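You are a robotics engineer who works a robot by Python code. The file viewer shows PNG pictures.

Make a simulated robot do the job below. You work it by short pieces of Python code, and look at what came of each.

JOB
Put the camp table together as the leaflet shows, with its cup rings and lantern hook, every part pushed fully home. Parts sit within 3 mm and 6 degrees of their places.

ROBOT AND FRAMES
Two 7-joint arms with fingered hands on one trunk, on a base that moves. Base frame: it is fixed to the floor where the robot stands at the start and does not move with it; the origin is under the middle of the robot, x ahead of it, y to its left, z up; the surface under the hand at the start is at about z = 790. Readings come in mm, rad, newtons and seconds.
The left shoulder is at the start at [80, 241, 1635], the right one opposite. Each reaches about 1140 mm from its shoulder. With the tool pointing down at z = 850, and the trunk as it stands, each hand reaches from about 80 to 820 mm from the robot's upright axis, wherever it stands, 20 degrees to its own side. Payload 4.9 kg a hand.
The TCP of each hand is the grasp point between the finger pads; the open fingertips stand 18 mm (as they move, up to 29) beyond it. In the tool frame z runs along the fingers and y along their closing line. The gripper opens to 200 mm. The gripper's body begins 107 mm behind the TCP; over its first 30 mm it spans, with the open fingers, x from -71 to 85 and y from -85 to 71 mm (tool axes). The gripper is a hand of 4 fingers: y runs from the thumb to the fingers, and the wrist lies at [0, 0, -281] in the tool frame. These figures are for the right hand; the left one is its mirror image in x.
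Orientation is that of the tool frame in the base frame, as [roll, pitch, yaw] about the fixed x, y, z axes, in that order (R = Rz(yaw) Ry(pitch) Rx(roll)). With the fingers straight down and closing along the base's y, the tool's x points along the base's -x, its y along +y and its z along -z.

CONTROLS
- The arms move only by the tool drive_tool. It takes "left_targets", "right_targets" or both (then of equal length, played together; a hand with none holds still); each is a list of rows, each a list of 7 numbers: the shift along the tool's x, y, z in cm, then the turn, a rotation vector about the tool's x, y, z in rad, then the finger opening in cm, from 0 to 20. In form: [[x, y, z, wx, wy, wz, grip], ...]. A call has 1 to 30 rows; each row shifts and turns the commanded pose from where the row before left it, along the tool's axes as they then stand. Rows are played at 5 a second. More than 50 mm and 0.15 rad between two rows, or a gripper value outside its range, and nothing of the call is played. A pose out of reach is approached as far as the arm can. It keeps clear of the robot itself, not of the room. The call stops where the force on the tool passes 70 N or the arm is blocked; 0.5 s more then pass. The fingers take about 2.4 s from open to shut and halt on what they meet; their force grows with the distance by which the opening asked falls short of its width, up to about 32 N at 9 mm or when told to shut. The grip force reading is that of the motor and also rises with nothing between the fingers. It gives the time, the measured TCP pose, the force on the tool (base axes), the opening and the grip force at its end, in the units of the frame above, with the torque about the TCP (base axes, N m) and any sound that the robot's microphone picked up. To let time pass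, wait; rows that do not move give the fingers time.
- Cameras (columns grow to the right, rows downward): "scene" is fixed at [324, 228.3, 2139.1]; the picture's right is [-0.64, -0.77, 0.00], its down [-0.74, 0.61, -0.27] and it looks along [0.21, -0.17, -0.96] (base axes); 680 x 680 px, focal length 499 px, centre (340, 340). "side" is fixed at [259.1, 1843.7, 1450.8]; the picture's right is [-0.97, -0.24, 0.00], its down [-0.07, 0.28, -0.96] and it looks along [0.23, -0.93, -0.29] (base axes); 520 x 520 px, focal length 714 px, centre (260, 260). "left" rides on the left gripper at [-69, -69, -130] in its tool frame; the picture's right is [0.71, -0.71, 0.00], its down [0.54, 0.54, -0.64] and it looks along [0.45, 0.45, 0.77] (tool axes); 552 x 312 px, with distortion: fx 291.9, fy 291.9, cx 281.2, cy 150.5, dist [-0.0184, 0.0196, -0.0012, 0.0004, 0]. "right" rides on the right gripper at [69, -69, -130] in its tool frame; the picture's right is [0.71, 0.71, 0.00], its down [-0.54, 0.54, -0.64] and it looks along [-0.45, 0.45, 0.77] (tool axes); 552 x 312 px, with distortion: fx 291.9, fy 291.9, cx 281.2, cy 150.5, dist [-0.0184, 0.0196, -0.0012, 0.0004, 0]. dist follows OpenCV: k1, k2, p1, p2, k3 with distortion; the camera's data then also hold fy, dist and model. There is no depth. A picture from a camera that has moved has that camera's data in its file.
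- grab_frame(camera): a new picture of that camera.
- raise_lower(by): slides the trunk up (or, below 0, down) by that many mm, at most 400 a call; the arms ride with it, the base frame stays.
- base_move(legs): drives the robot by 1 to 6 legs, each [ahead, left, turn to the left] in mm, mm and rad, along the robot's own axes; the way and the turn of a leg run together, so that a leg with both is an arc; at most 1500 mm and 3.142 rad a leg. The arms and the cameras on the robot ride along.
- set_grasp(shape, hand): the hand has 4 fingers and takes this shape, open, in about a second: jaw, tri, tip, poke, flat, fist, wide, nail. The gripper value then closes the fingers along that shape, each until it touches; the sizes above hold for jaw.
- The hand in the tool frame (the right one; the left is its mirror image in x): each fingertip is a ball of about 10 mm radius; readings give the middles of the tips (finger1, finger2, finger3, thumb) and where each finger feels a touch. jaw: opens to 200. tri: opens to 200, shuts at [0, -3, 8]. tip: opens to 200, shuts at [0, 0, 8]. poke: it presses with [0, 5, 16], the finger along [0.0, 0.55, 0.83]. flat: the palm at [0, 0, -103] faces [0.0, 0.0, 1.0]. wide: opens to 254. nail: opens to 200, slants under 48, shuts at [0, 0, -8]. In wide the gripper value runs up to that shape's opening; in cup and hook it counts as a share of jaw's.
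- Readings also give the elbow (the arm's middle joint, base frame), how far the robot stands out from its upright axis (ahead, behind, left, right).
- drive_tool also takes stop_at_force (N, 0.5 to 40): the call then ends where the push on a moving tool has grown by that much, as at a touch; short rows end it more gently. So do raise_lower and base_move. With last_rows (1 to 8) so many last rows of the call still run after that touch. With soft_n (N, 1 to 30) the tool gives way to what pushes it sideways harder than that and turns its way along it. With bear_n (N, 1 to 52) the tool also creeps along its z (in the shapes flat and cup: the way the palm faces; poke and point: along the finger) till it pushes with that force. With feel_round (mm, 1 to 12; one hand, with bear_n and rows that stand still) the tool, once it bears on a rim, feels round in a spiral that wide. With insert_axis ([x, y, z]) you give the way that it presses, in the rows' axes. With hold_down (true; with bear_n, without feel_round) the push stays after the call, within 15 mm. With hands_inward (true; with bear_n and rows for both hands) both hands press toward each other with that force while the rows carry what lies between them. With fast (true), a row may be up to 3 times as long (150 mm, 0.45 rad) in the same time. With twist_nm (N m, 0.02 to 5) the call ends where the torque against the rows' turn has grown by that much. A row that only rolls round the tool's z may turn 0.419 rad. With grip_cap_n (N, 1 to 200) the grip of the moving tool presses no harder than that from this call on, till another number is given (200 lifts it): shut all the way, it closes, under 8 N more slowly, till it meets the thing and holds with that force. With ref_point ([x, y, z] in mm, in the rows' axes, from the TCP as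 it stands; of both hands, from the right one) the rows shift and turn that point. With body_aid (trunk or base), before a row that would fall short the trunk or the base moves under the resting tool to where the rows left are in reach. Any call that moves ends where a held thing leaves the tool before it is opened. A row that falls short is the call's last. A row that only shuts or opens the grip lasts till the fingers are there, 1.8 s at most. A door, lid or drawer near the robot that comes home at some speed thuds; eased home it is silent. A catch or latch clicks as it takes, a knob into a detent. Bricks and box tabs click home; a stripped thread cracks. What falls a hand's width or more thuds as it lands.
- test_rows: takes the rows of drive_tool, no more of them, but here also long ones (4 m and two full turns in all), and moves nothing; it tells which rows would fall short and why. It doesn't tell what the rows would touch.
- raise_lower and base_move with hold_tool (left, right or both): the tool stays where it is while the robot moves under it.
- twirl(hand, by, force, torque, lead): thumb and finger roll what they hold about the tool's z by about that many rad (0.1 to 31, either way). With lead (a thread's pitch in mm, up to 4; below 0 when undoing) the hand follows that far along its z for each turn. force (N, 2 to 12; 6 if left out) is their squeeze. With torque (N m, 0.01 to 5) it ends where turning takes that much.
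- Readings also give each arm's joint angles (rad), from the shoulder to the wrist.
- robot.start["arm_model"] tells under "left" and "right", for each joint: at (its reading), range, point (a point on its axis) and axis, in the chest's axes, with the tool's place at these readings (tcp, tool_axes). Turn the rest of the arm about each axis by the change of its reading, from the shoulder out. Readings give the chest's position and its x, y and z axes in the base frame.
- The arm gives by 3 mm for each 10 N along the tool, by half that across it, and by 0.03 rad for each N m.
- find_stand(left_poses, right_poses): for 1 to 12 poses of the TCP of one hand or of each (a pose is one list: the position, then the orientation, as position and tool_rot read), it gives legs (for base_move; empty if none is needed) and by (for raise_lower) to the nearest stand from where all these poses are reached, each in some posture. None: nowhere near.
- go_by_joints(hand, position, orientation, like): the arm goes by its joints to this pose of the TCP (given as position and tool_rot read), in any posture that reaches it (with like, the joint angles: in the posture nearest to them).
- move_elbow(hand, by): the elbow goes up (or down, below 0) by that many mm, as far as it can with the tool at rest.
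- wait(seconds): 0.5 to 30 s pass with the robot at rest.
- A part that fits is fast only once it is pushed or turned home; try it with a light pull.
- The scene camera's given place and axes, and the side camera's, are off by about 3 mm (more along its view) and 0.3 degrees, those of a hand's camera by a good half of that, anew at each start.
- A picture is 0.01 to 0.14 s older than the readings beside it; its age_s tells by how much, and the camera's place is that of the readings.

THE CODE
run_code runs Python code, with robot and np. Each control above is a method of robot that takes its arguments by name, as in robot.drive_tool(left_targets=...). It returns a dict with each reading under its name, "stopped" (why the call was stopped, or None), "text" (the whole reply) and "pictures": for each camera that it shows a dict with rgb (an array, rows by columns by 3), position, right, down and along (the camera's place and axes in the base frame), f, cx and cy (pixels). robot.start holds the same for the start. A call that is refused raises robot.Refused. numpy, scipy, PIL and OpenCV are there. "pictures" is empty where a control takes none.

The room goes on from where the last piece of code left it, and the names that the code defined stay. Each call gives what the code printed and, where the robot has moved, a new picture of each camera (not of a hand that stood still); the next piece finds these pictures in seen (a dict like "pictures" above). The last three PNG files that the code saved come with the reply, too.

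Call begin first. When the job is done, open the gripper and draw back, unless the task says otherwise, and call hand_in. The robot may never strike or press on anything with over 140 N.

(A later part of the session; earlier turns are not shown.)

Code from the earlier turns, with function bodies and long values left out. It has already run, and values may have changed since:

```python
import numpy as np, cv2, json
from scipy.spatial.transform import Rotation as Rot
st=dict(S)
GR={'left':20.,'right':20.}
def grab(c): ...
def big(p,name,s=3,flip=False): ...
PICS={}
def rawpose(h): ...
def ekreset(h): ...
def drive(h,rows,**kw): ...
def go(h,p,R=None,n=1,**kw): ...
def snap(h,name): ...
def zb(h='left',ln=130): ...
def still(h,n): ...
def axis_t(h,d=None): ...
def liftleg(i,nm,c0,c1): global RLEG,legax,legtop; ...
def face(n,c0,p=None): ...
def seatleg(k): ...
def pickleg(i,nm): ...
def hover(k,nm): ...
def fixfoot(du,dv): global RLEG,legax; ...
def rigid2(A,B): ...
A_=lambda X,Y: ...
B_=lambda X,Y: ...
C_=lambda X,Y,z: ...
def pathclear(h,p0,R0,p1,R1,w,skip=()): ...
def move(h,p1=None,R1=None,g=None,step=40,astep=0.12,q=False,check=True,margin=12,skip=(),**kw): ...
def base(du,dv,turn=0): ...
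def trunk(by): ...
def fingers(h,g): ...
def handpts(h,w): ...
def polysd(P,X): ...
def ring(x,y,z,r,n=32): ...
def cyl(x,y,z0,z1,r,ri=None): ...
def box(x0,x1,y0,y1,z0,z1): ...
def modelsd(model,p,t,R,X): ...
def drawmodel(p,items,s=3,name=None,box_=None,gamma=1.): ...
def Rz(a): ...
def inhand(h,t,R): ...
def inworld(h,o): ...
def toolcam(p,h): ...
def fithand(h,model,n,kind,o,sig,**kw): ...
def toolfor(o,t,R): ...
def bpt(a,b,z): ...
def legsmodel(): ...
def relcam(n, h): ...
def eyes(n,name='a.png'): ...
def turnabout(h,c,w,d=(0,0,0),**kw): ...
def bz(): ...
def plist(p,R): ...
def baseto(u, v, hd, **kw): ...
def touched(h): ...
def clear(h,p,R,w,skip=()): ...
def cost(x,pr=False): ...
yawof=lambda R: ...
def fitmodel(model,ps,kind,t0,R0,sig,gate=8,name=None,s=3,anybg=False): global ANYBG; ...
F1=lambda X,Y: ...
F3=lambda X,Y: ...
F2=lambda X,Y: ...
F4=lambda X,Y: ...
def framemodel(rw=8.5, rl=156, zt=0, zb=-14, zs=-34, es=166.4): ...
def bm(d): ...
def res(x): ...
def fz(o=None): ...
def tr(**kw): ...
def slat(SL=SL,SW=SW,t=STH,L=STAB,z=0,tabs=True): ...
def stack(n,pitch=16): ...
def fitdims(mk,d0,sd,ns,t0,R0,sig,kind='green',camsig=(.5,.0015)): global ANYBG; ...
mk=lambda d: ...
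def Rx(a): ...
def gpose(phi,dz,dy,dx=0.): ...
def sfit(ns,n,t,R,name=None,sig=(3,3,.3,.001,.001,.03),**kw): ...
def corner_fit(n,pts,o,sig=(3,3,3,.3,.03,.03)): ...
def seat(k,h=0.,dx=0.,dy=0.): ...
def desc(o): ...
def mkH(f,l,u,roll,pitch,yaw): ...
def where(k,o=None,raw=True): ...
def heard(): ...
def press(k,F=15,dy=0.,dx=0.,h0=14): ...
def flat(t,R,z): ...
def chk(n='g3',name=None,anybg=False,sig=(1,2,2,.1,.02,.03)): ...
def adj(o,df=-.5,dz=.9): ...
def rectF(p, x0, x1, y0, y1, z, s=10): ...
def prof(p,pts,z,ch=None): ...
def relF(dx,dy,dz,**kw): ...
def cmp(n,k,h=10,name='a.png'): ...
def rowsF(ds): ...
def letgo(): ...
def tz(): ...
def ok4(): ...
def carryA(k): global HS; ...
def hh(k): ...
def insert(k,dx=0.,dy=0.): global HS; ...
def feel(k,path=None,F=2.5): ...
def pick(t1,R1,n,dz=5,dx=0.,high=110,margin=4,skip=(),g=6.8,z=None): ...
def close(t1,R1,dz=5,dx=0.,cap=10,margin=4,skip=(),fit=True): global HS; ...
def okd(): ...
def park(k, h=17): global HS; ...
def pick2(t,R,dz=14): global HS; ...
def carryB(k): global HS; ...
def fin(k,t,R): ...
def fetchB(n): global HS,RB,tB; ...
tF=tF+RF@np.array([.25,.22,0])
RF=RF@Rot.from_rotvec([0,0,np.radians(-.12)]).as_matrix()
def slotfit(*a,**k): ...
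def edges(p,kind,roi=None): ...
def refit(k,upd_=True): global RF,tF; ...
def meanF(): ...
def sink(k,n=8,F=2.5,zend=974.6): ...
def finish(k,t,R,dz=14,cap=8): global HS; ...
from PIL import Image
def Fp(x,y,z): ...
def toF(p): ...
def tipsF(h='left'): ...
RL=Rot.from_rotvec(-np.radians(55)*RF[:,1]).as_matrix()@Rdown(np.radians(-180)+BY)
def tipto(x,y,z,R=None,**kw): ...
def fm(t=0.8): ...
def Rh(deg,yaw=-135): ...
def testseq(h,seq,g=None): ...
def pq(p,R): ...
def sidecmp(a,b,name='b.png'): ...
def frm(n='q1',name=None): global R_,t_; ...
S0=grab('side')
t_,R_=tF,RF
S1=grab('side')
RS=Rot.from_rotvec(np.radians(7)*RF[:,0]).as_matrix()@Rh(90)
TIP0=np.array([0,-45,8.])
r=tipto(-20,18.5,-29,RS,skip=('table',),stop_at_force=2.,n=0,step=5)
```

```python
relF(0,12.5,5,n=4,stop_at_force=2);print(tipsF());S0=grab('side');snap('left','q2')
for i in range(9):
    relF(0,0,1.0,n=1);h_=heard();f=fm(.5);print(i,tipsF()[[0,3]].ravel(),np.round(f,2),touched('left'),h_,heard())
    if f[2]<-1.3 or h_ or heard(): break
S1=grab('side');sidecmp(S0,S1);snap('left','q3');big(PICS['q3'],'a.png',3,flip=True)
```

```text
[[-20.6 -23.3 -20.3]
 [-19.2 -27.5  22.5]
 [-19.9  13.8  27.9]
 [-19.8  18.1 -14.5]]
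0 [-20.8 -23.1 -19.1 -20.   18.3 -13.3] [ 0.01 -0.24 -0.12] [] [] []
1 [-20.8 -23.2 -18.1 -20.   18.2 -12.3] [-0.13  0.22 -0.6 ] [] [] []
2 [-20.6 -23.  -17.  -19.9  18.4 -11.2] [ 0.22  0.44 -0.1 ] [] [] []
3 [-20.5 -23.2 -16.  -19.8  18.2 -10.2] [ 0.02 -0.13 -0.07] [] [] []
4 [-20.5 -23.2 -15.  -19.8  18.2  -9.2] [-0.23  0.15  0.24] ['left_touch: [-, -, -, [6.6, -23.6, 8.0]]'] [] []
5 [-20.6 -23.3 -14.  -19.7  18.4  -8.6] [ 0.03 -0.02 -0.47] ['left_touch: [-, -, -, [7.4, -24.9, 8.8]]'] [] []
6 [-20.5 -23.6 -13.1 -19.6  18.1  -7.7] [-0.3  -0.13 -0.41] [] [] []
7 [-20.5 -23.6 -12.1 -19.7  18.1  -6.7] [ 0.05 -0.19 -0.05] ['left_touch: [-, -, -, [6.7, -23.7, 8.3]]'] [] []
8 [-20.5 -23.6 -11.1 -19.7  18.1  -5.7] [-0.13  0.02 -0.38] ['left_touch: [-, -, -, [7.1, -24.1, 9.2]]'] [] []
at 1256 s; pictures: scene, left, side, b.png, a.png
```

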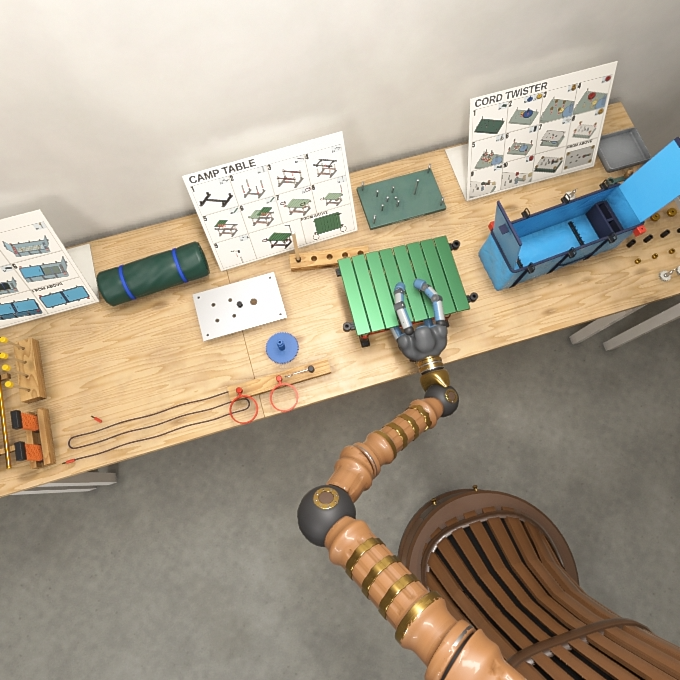

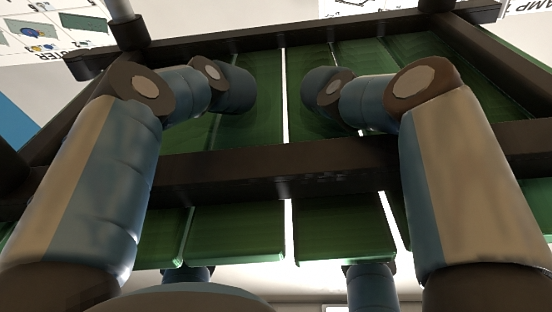

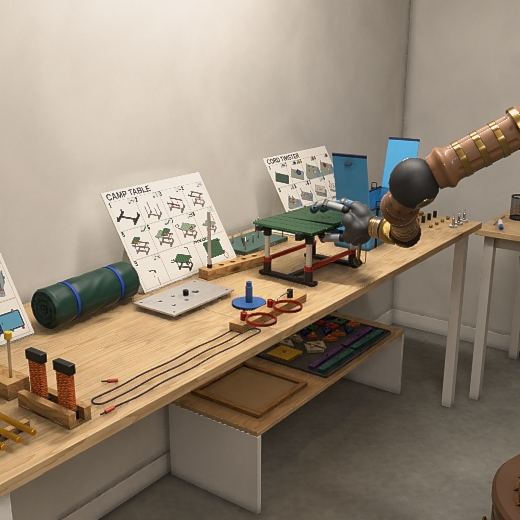

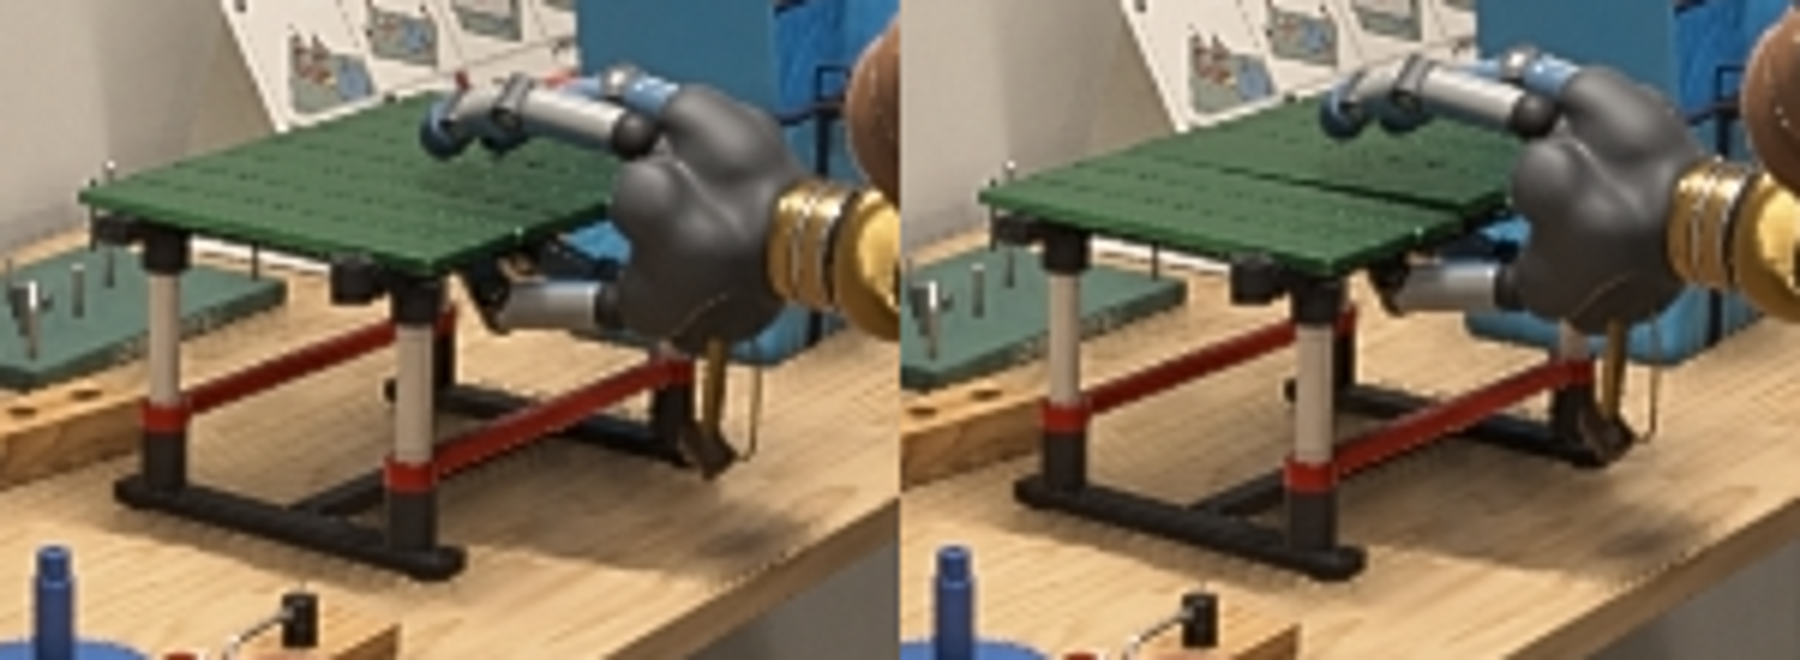

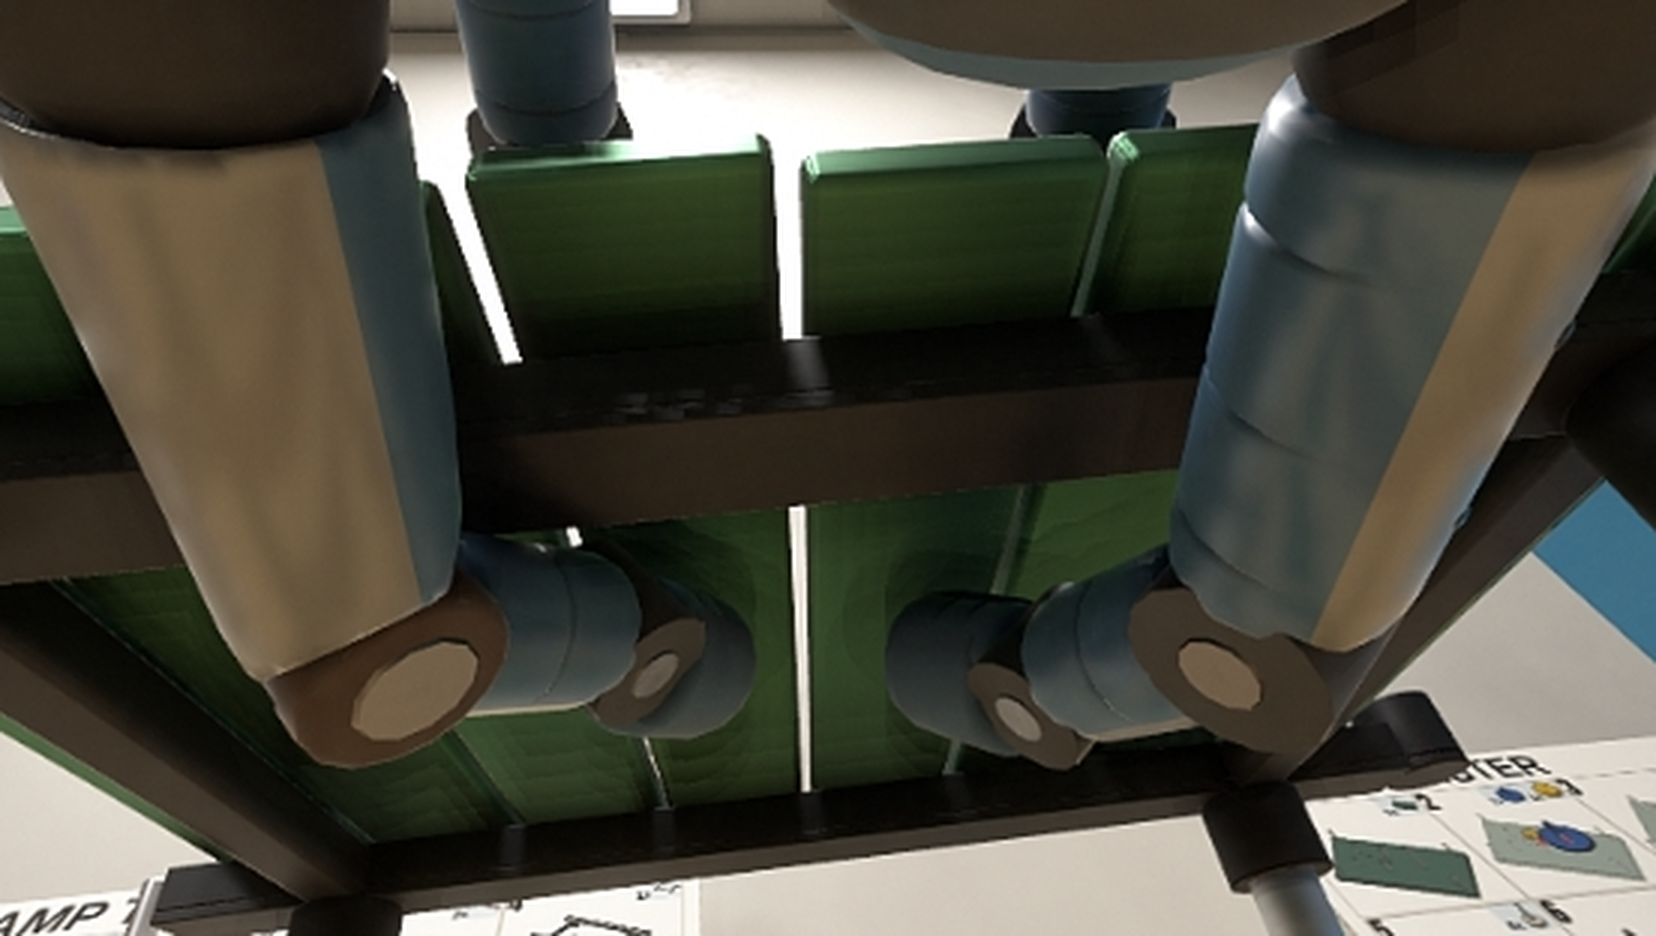

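```python
relF(0,0,-9,n=6);print(heard(),touched('left'))
fingers('left',7.0);print(tipsF())
relF(0,0,-4,n=2,stop_at_force=2);print(tipsF())
r=relF(-130,0,0,n=10,stop_at_force=2.5);assert not r['stopped'];ekreset('left')
fingers('left',10)
TIP0=np.array([-60,0,8.])
move('left',Fp(-165,18.5,-16)-RL@TIP0,RL,q=True,skip=('table',));print(tipsF())
r=tipto(-99,18.5,-15,skip=('table',),stop_at_force=2.5,n=0);print(tipsF())
snap('left','q0');big(PICS['q0'],'a.png',3,flip=True)
```

```text
[] []
Traceback (most recent call last):
  File "code179", line 2, in <module>
    fingers('left',7.0);print(tipsF())
    ~~~~~~~^^^^^^^^^^^^
  File "code43", line 4, in fingers
    c_=clear(h,*pose(h),g*10);assert c_[0]>5,c_
                                     ^^^^^^^
AssertionError: (-17.0, 'table')
at 1258 s; pictures: scene, left, side
```

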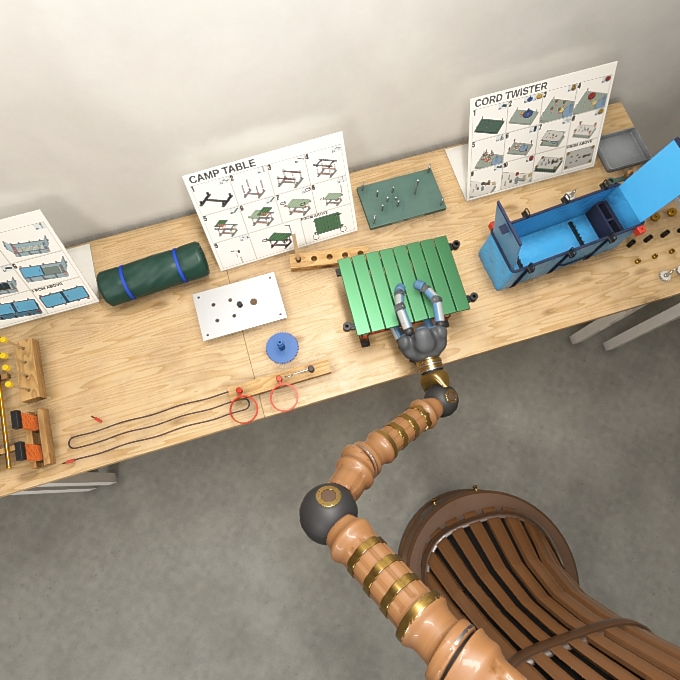

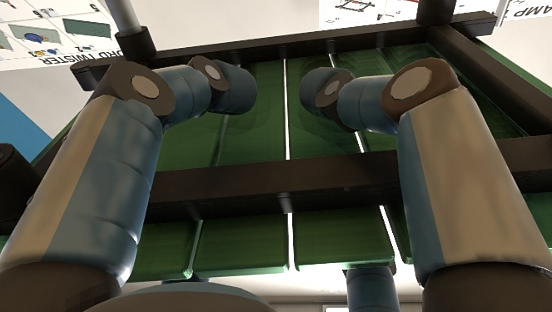

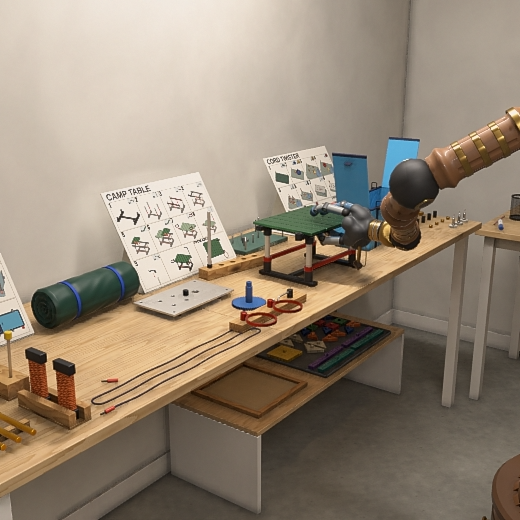

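```python
snap('left','q4');print(tipsF())
im=np.vstack([PICS[n]['rgb'][::-1,::-1][:160,130:430] for n in('q2','q4')]).astype(np.uint8);im=(255*(im/255.)**.7).astype(np.uint8);Image.fromarray(im).resize((im.shape[1]*4,im.shape[0]*4),Image.BICUBIC).save('a.png')
sidecmp(S0,grab('side'))
```

```text
[[-20.6 -23.6 -20.2]
 [-19.3 -27.8  22.6]
 [-20.   13.5  28. ]
 [-19.8  18.1 -14.8]]
at 1258 s; pictures: a.png, b.png
```

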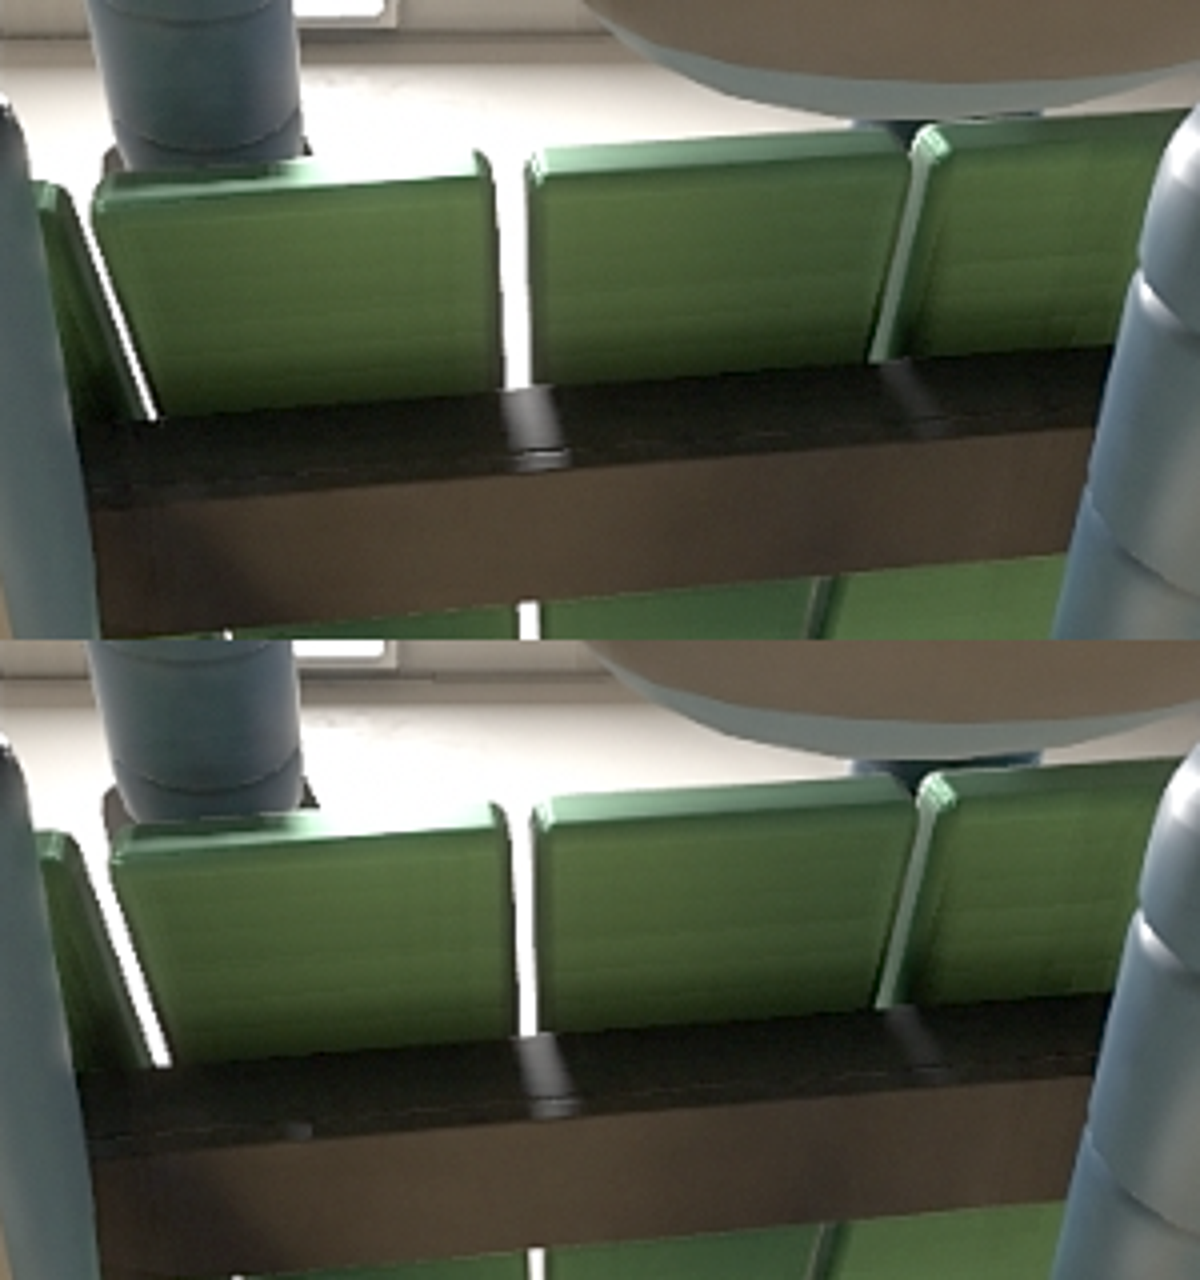

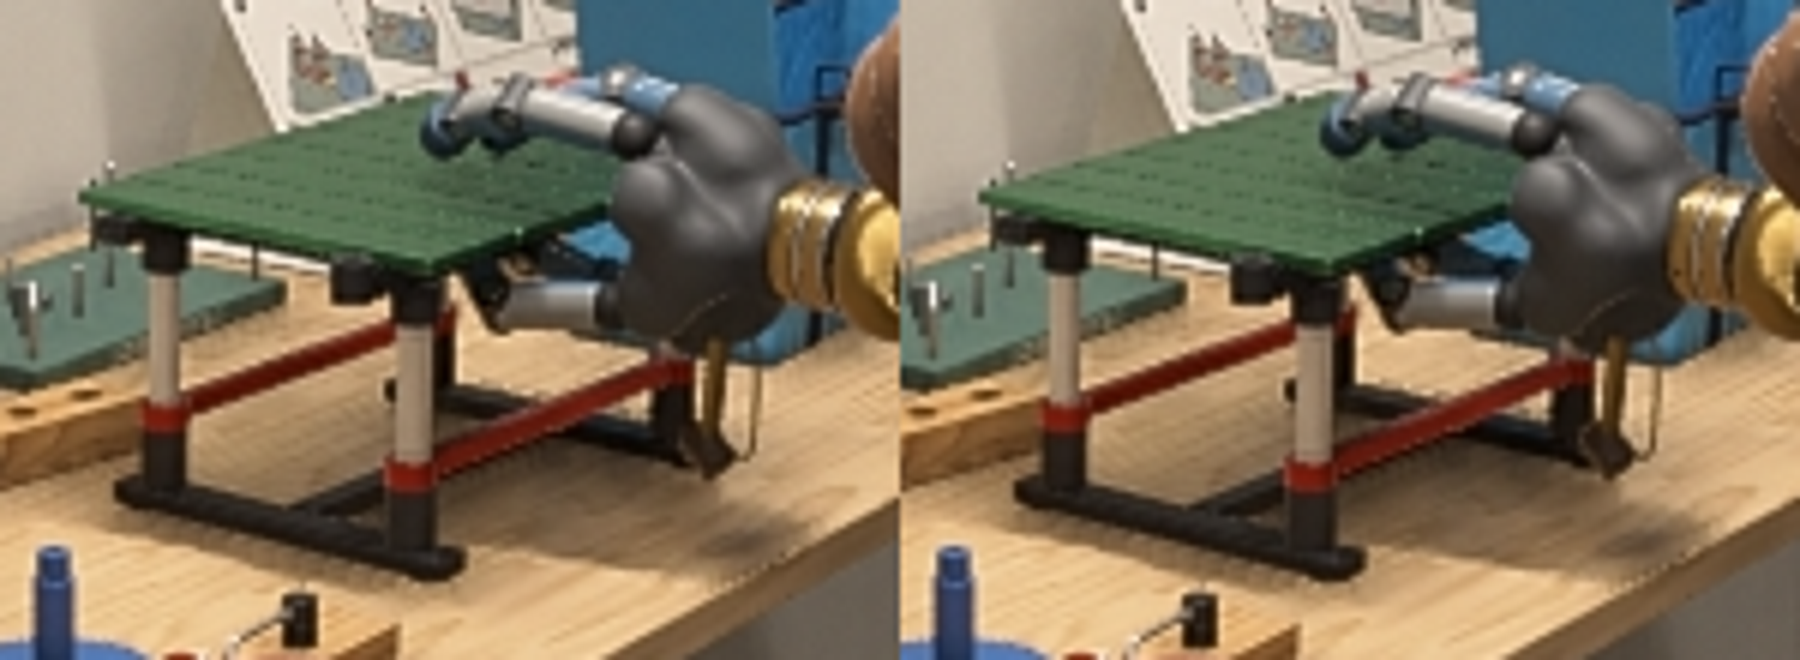

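```python
GR['left']=7.0;drive('left',still('left',4));print(tipsF(),touched('left'))
relF(0,0,-4,n=2,stop_at_force=2);print(tipsF())
r=relF(-130,0,0,n=10,stop_at_force=2.5);assert not r['stopped'];ekreset('left')
GR['left']=10.0;drive('left',still('left',4))
TIP0=np.array([-60,0,8.])
relF(-30,0,0,n=2)
move('left',Fp(-185,18.5,-16)-RL@TIP0,RL,q=True,skip=('table',));print(tipsF())
r=tipto(-99,18.5,-15,skip=('table',),stop_at_force=2.5,n=0);print(tipsF())
snap('left','q0');big(PICS['q0'],'a.png',3,flip=True)
```

```text
[[-20.1 -32.2 -31.5]
 [-19.5 -39.7  31.6]
 [-19.4  23.4  39.2]
 [-19.9  30.7 -24.1]] []
[[-20.1 -32.2 -35.4]
 [-19.5 -39.7  27.7]
 [-19.4  23.4  35.3]
 [-19.9  30.8 -28. ]]
[[-184.8   17.9  -15.9]
 [-150.2  -41.6   32.8]
 [-116.4   19.    82.3]
 [-150.2   78.4   32.1]]
left t 1274.4 uvz [550.23  64.43 988.3 ] est [550.71  66.02 987.09] zax [0.818, -0.04, -0.573] yaw 177.3 F [ 1.23 -0.35  1.1 ] M [-0.    0.03 -0.01] w 99.5 gf 0.1  
[[-99.1  17.5 -14.1]
 [-64.4 -42.   34.5]
 [-30.5  18.6  84. ]
 [-64.4  78.   33.9]]
at 1274 s; pictures: scene, left, side, a.png
```

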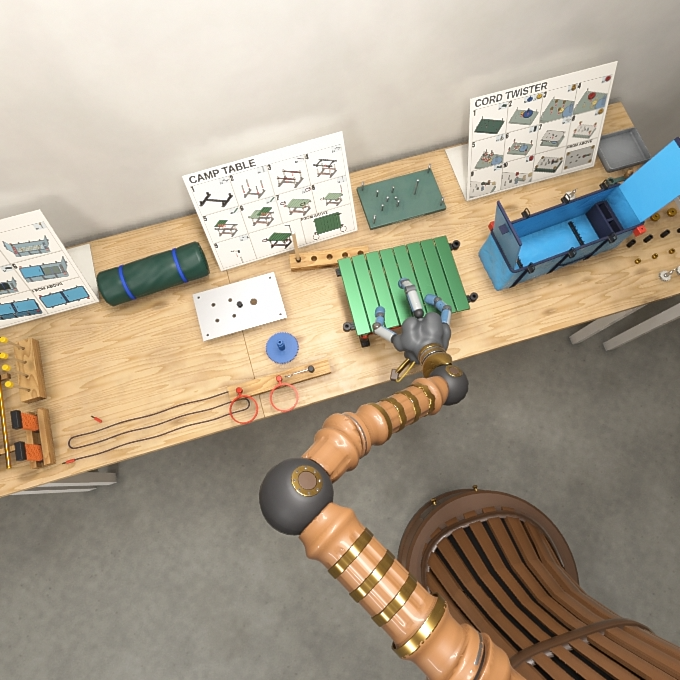

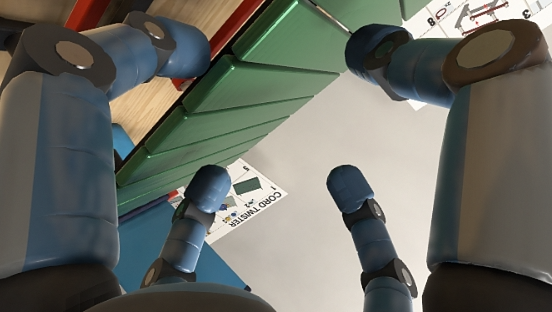

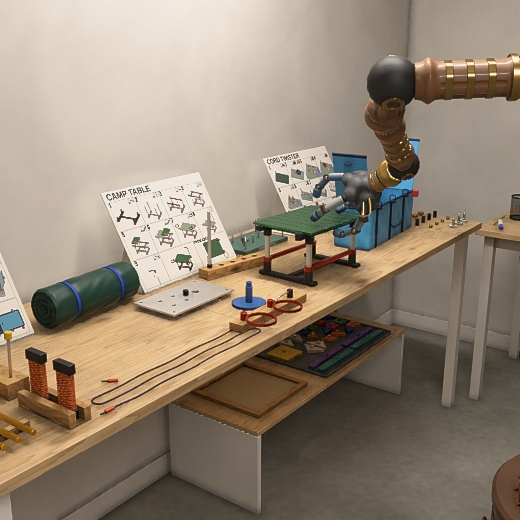

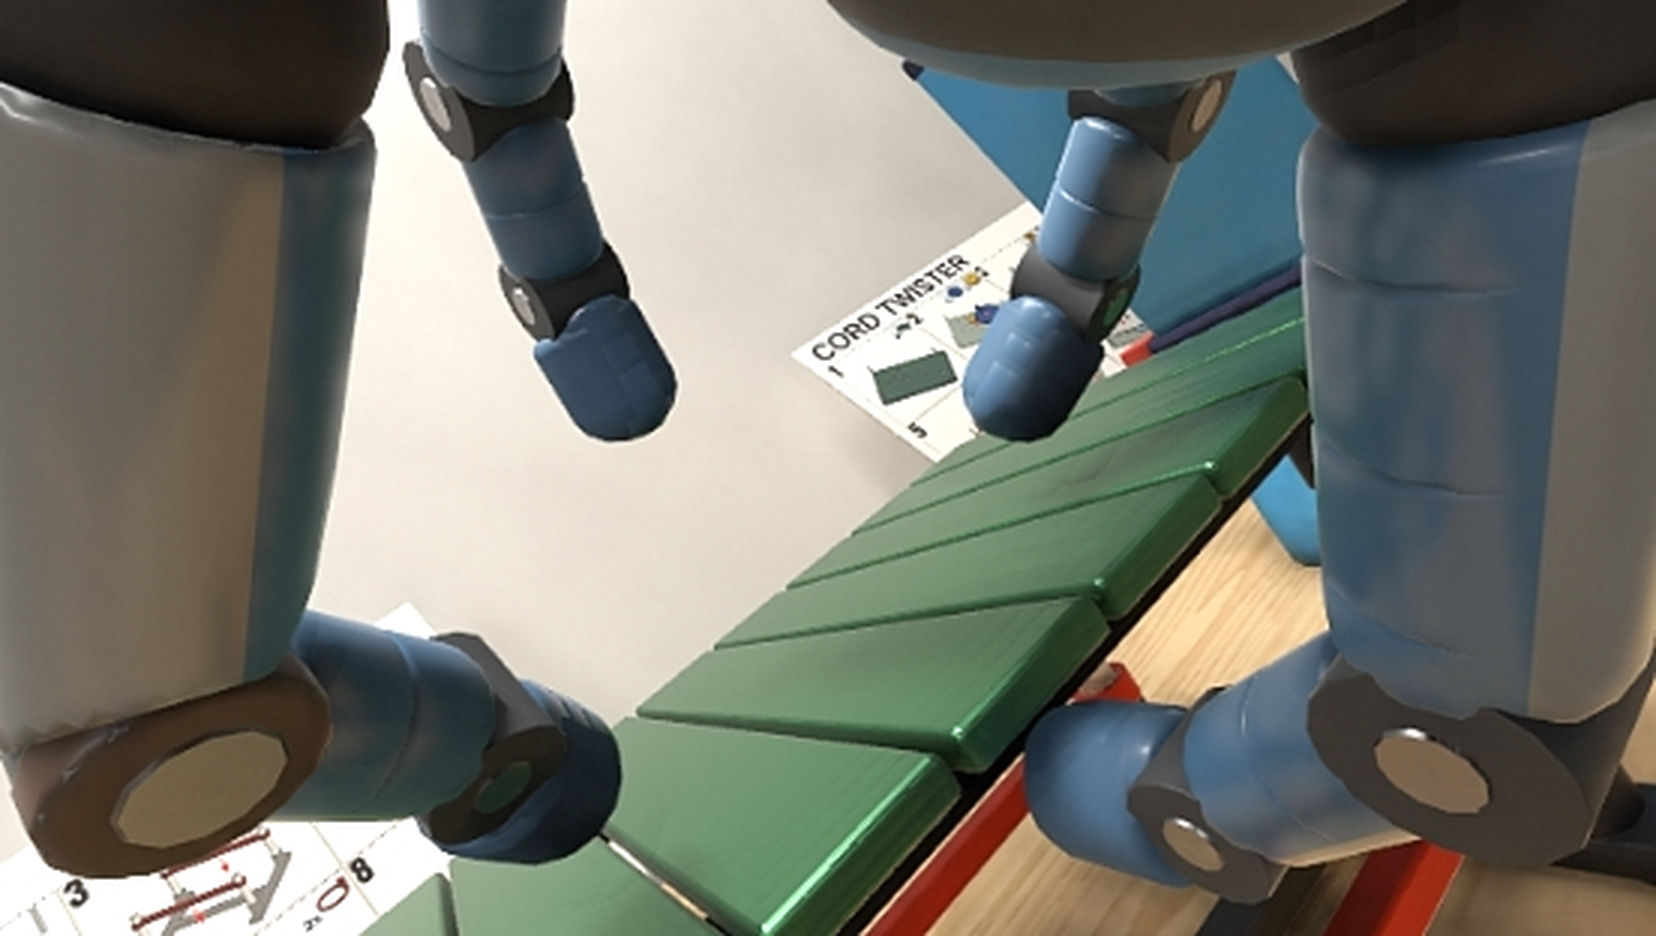

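```python
relF(0,.6,4,n=3)
for i in range(9):
    relF(0.1,0,2.0,n=2);h_=heard();f=fm(.5);print(i,tipsF()[0],np.round(f,2),touched('left'),h_,heard())
    if f[2]<-1.5 or h_ or heard(): break
S1=grab('side');sidecmp(S0,S1);snap('left','q1');big(PICS['q1'],'a.png',3,flip=True)
```

```text
0 [-98.9  18.3  -8.4] [-0.32  0.11 -0.09] [] [] []
1 [-98.6  18.6  -6.4] [ 0.34 -0.14  0.13] [] [] []
2 [-98.7  18.6  -4.5] [ 0.25 -0.01  0.01] [] [] []
3 [-98.5  18.7  -2.7] [-0.15  0.12  0.3 ] [] [] []
4 [-98.4  18.7  -0.8] [-0.28 -0.12 -0.17] [] [] []
5 [-98.3  18.7   1.1] [-0.13  0.13 -0.09] [] [] []
6 [-98.1  18.8   3.1] [-0.06 -0.11  0.03] [] [] []
7 [-98.   18.8   4.9] [ 0.21 -0.12 -0.06] [] [] []
8 [-98.   18.9   6.8] [-0.43 -0.07 -0.39] [] [] []
at 1286 s; pictures: scene, left, side, b.png, a.png
```

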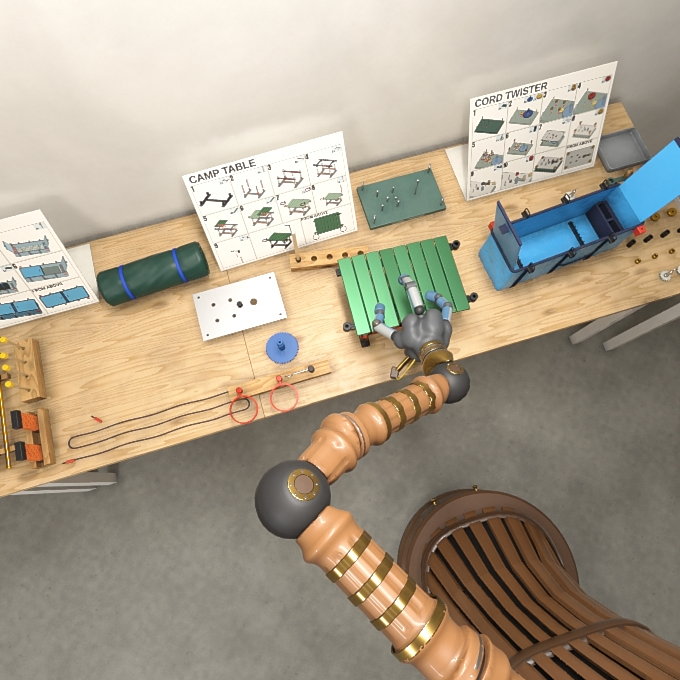

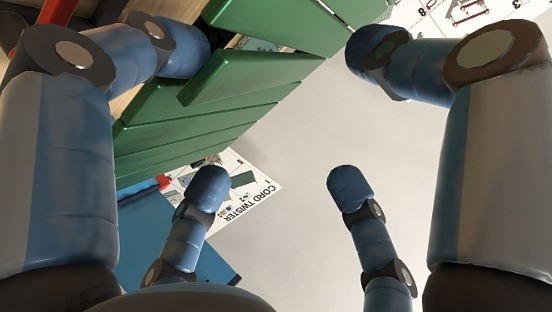

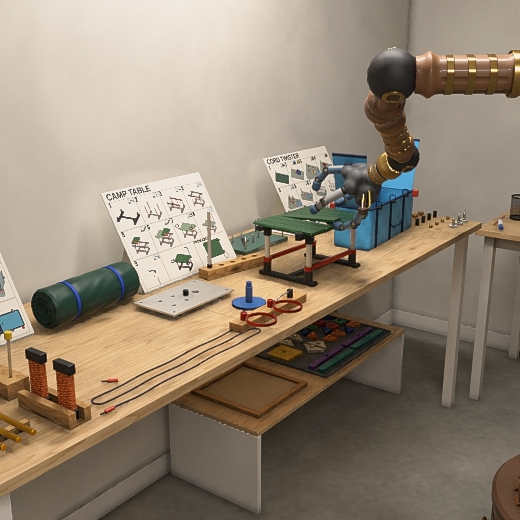

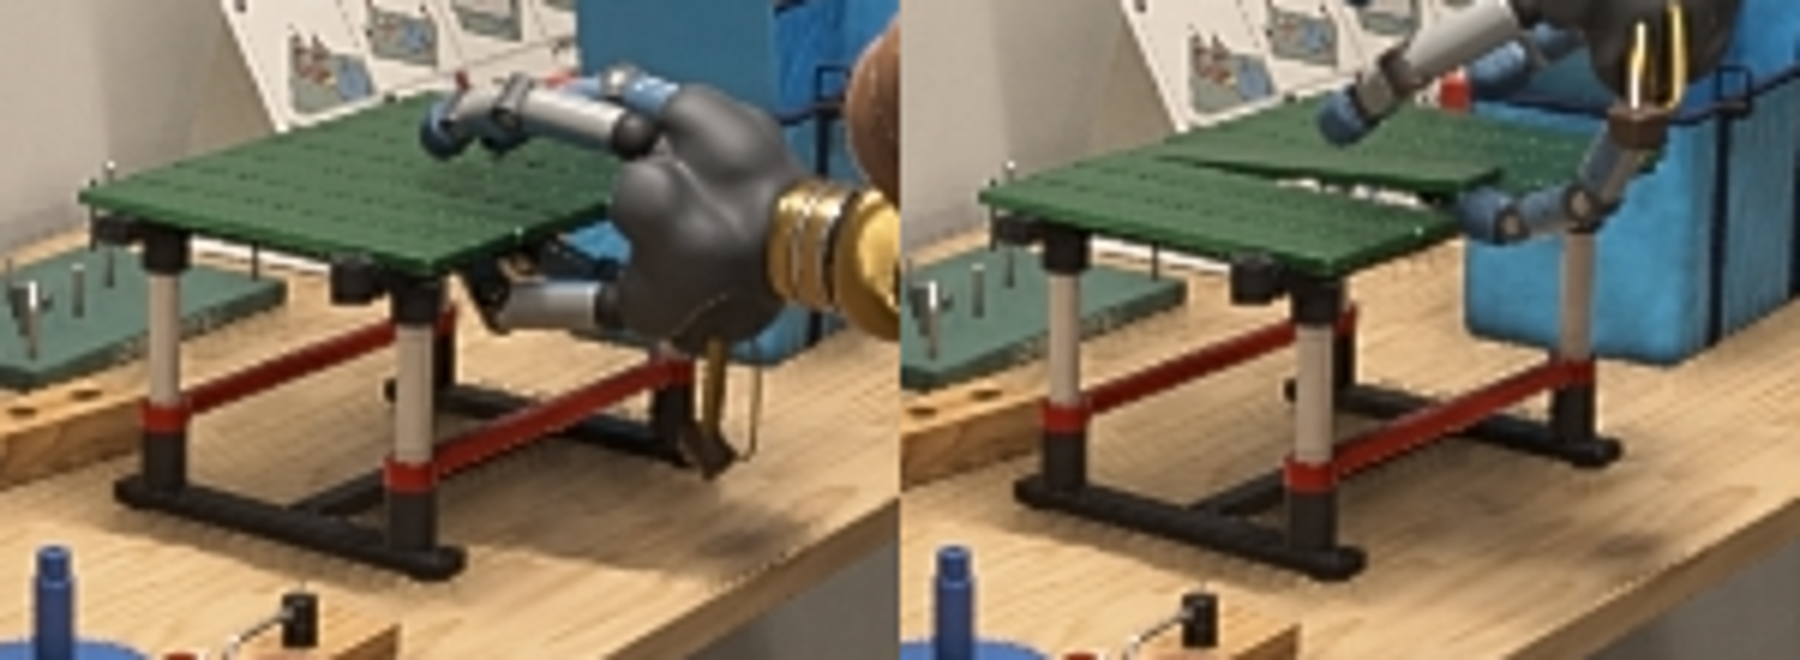

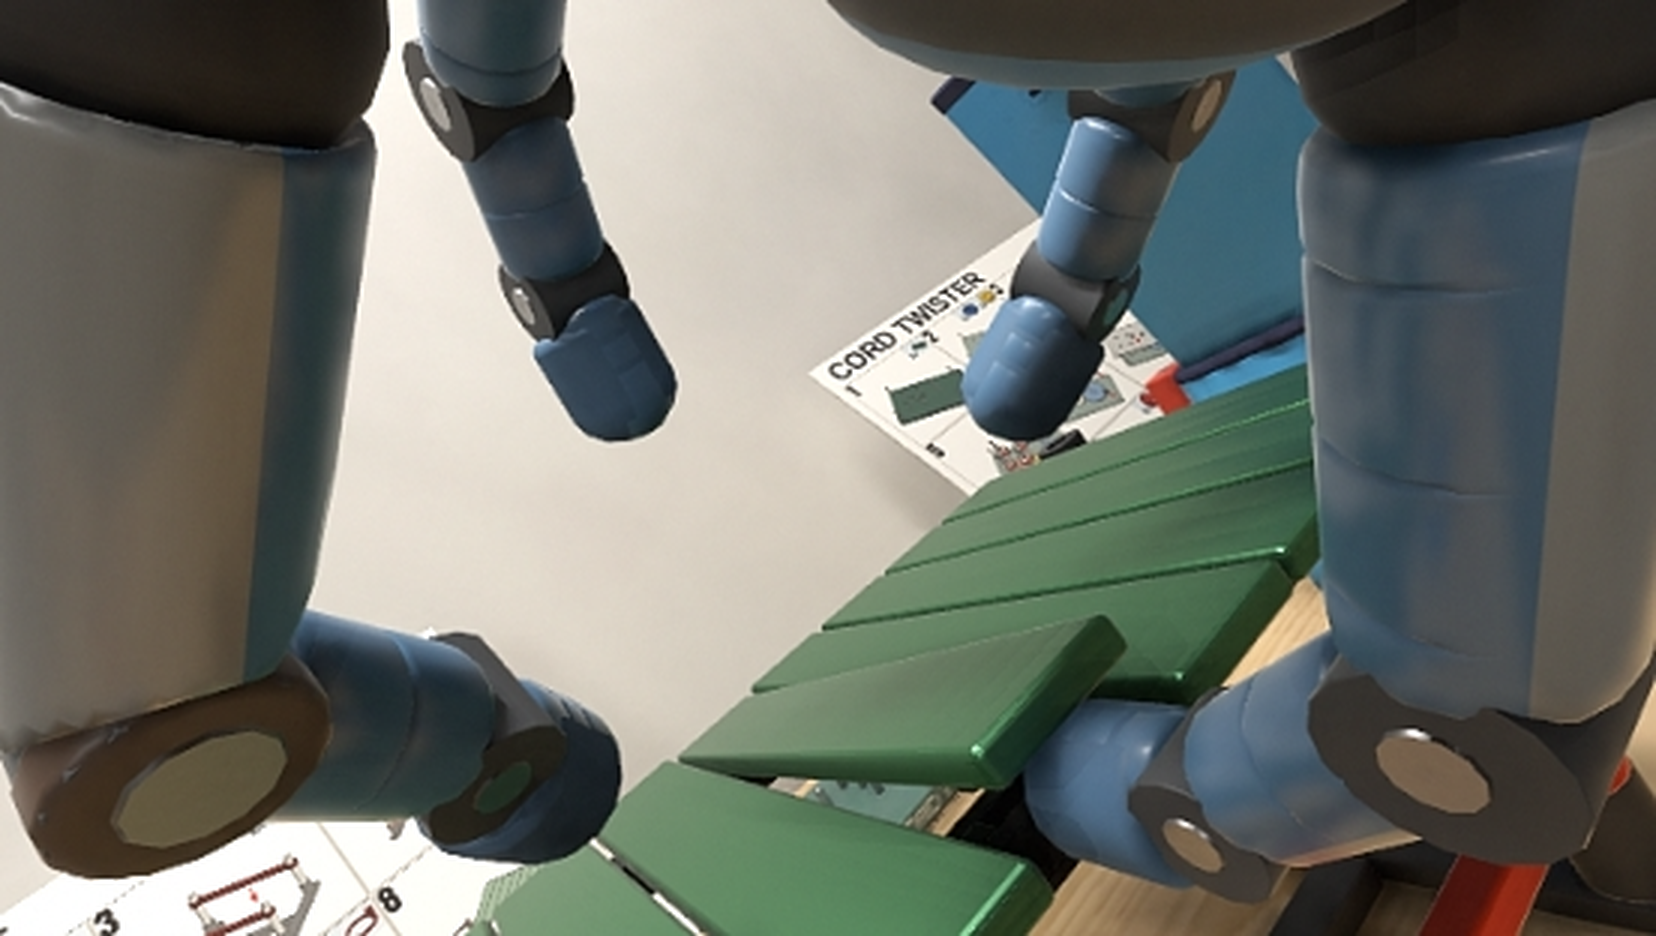

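```python
for i in range(2):
    relF(0.1,0,1.6,n=2);h_=heard();f=fm(.5);print(i,tipsF()[0],np.round(f,2),touched('left'),h_,heard())
    if f[2]<-1.2: break
ims=[]
for i in range(8):
    relF(-0.12,0,-3.0,n=4);print(i,tipsF()[0],heard())
    ims.append(grab('left')['rgb'][:130,150:340][::-1,::-1])
im=np.vstack([np.hstack(ims[:4]),np.hstack(ims[4:])]).astype(np.uint8);Image.fromarray(im).resize((im.shape[1]*5//2,im.shape[0]*5//2),Image.BICUBIC).save('a.png')
S1=grab('side');sidecmp(S0,S1)
```

```text
0 [-97.9  18.9   8.2] [-0.04  0.22 -0.11] [] [] []
1 [-97.7  19.    9.7] [-0.49 -0.17 -0.49] [] [] []
0 [-97.9  19.    6.7] []
1 [-98.1  19.    3.7] []
2 [-98.   19.    0.7] []
3 [-98.1  19.1  -2.3] []
4 [-98.2  19.2  -5.3] []
5 [-98.3  19.2  -8.4] []
6 [-98.5  19.3 -11.3] []
7 [-98.5  19.2 -14.3] []
at 1296 s; pictures: scene, left, side, a.png, b.png
```

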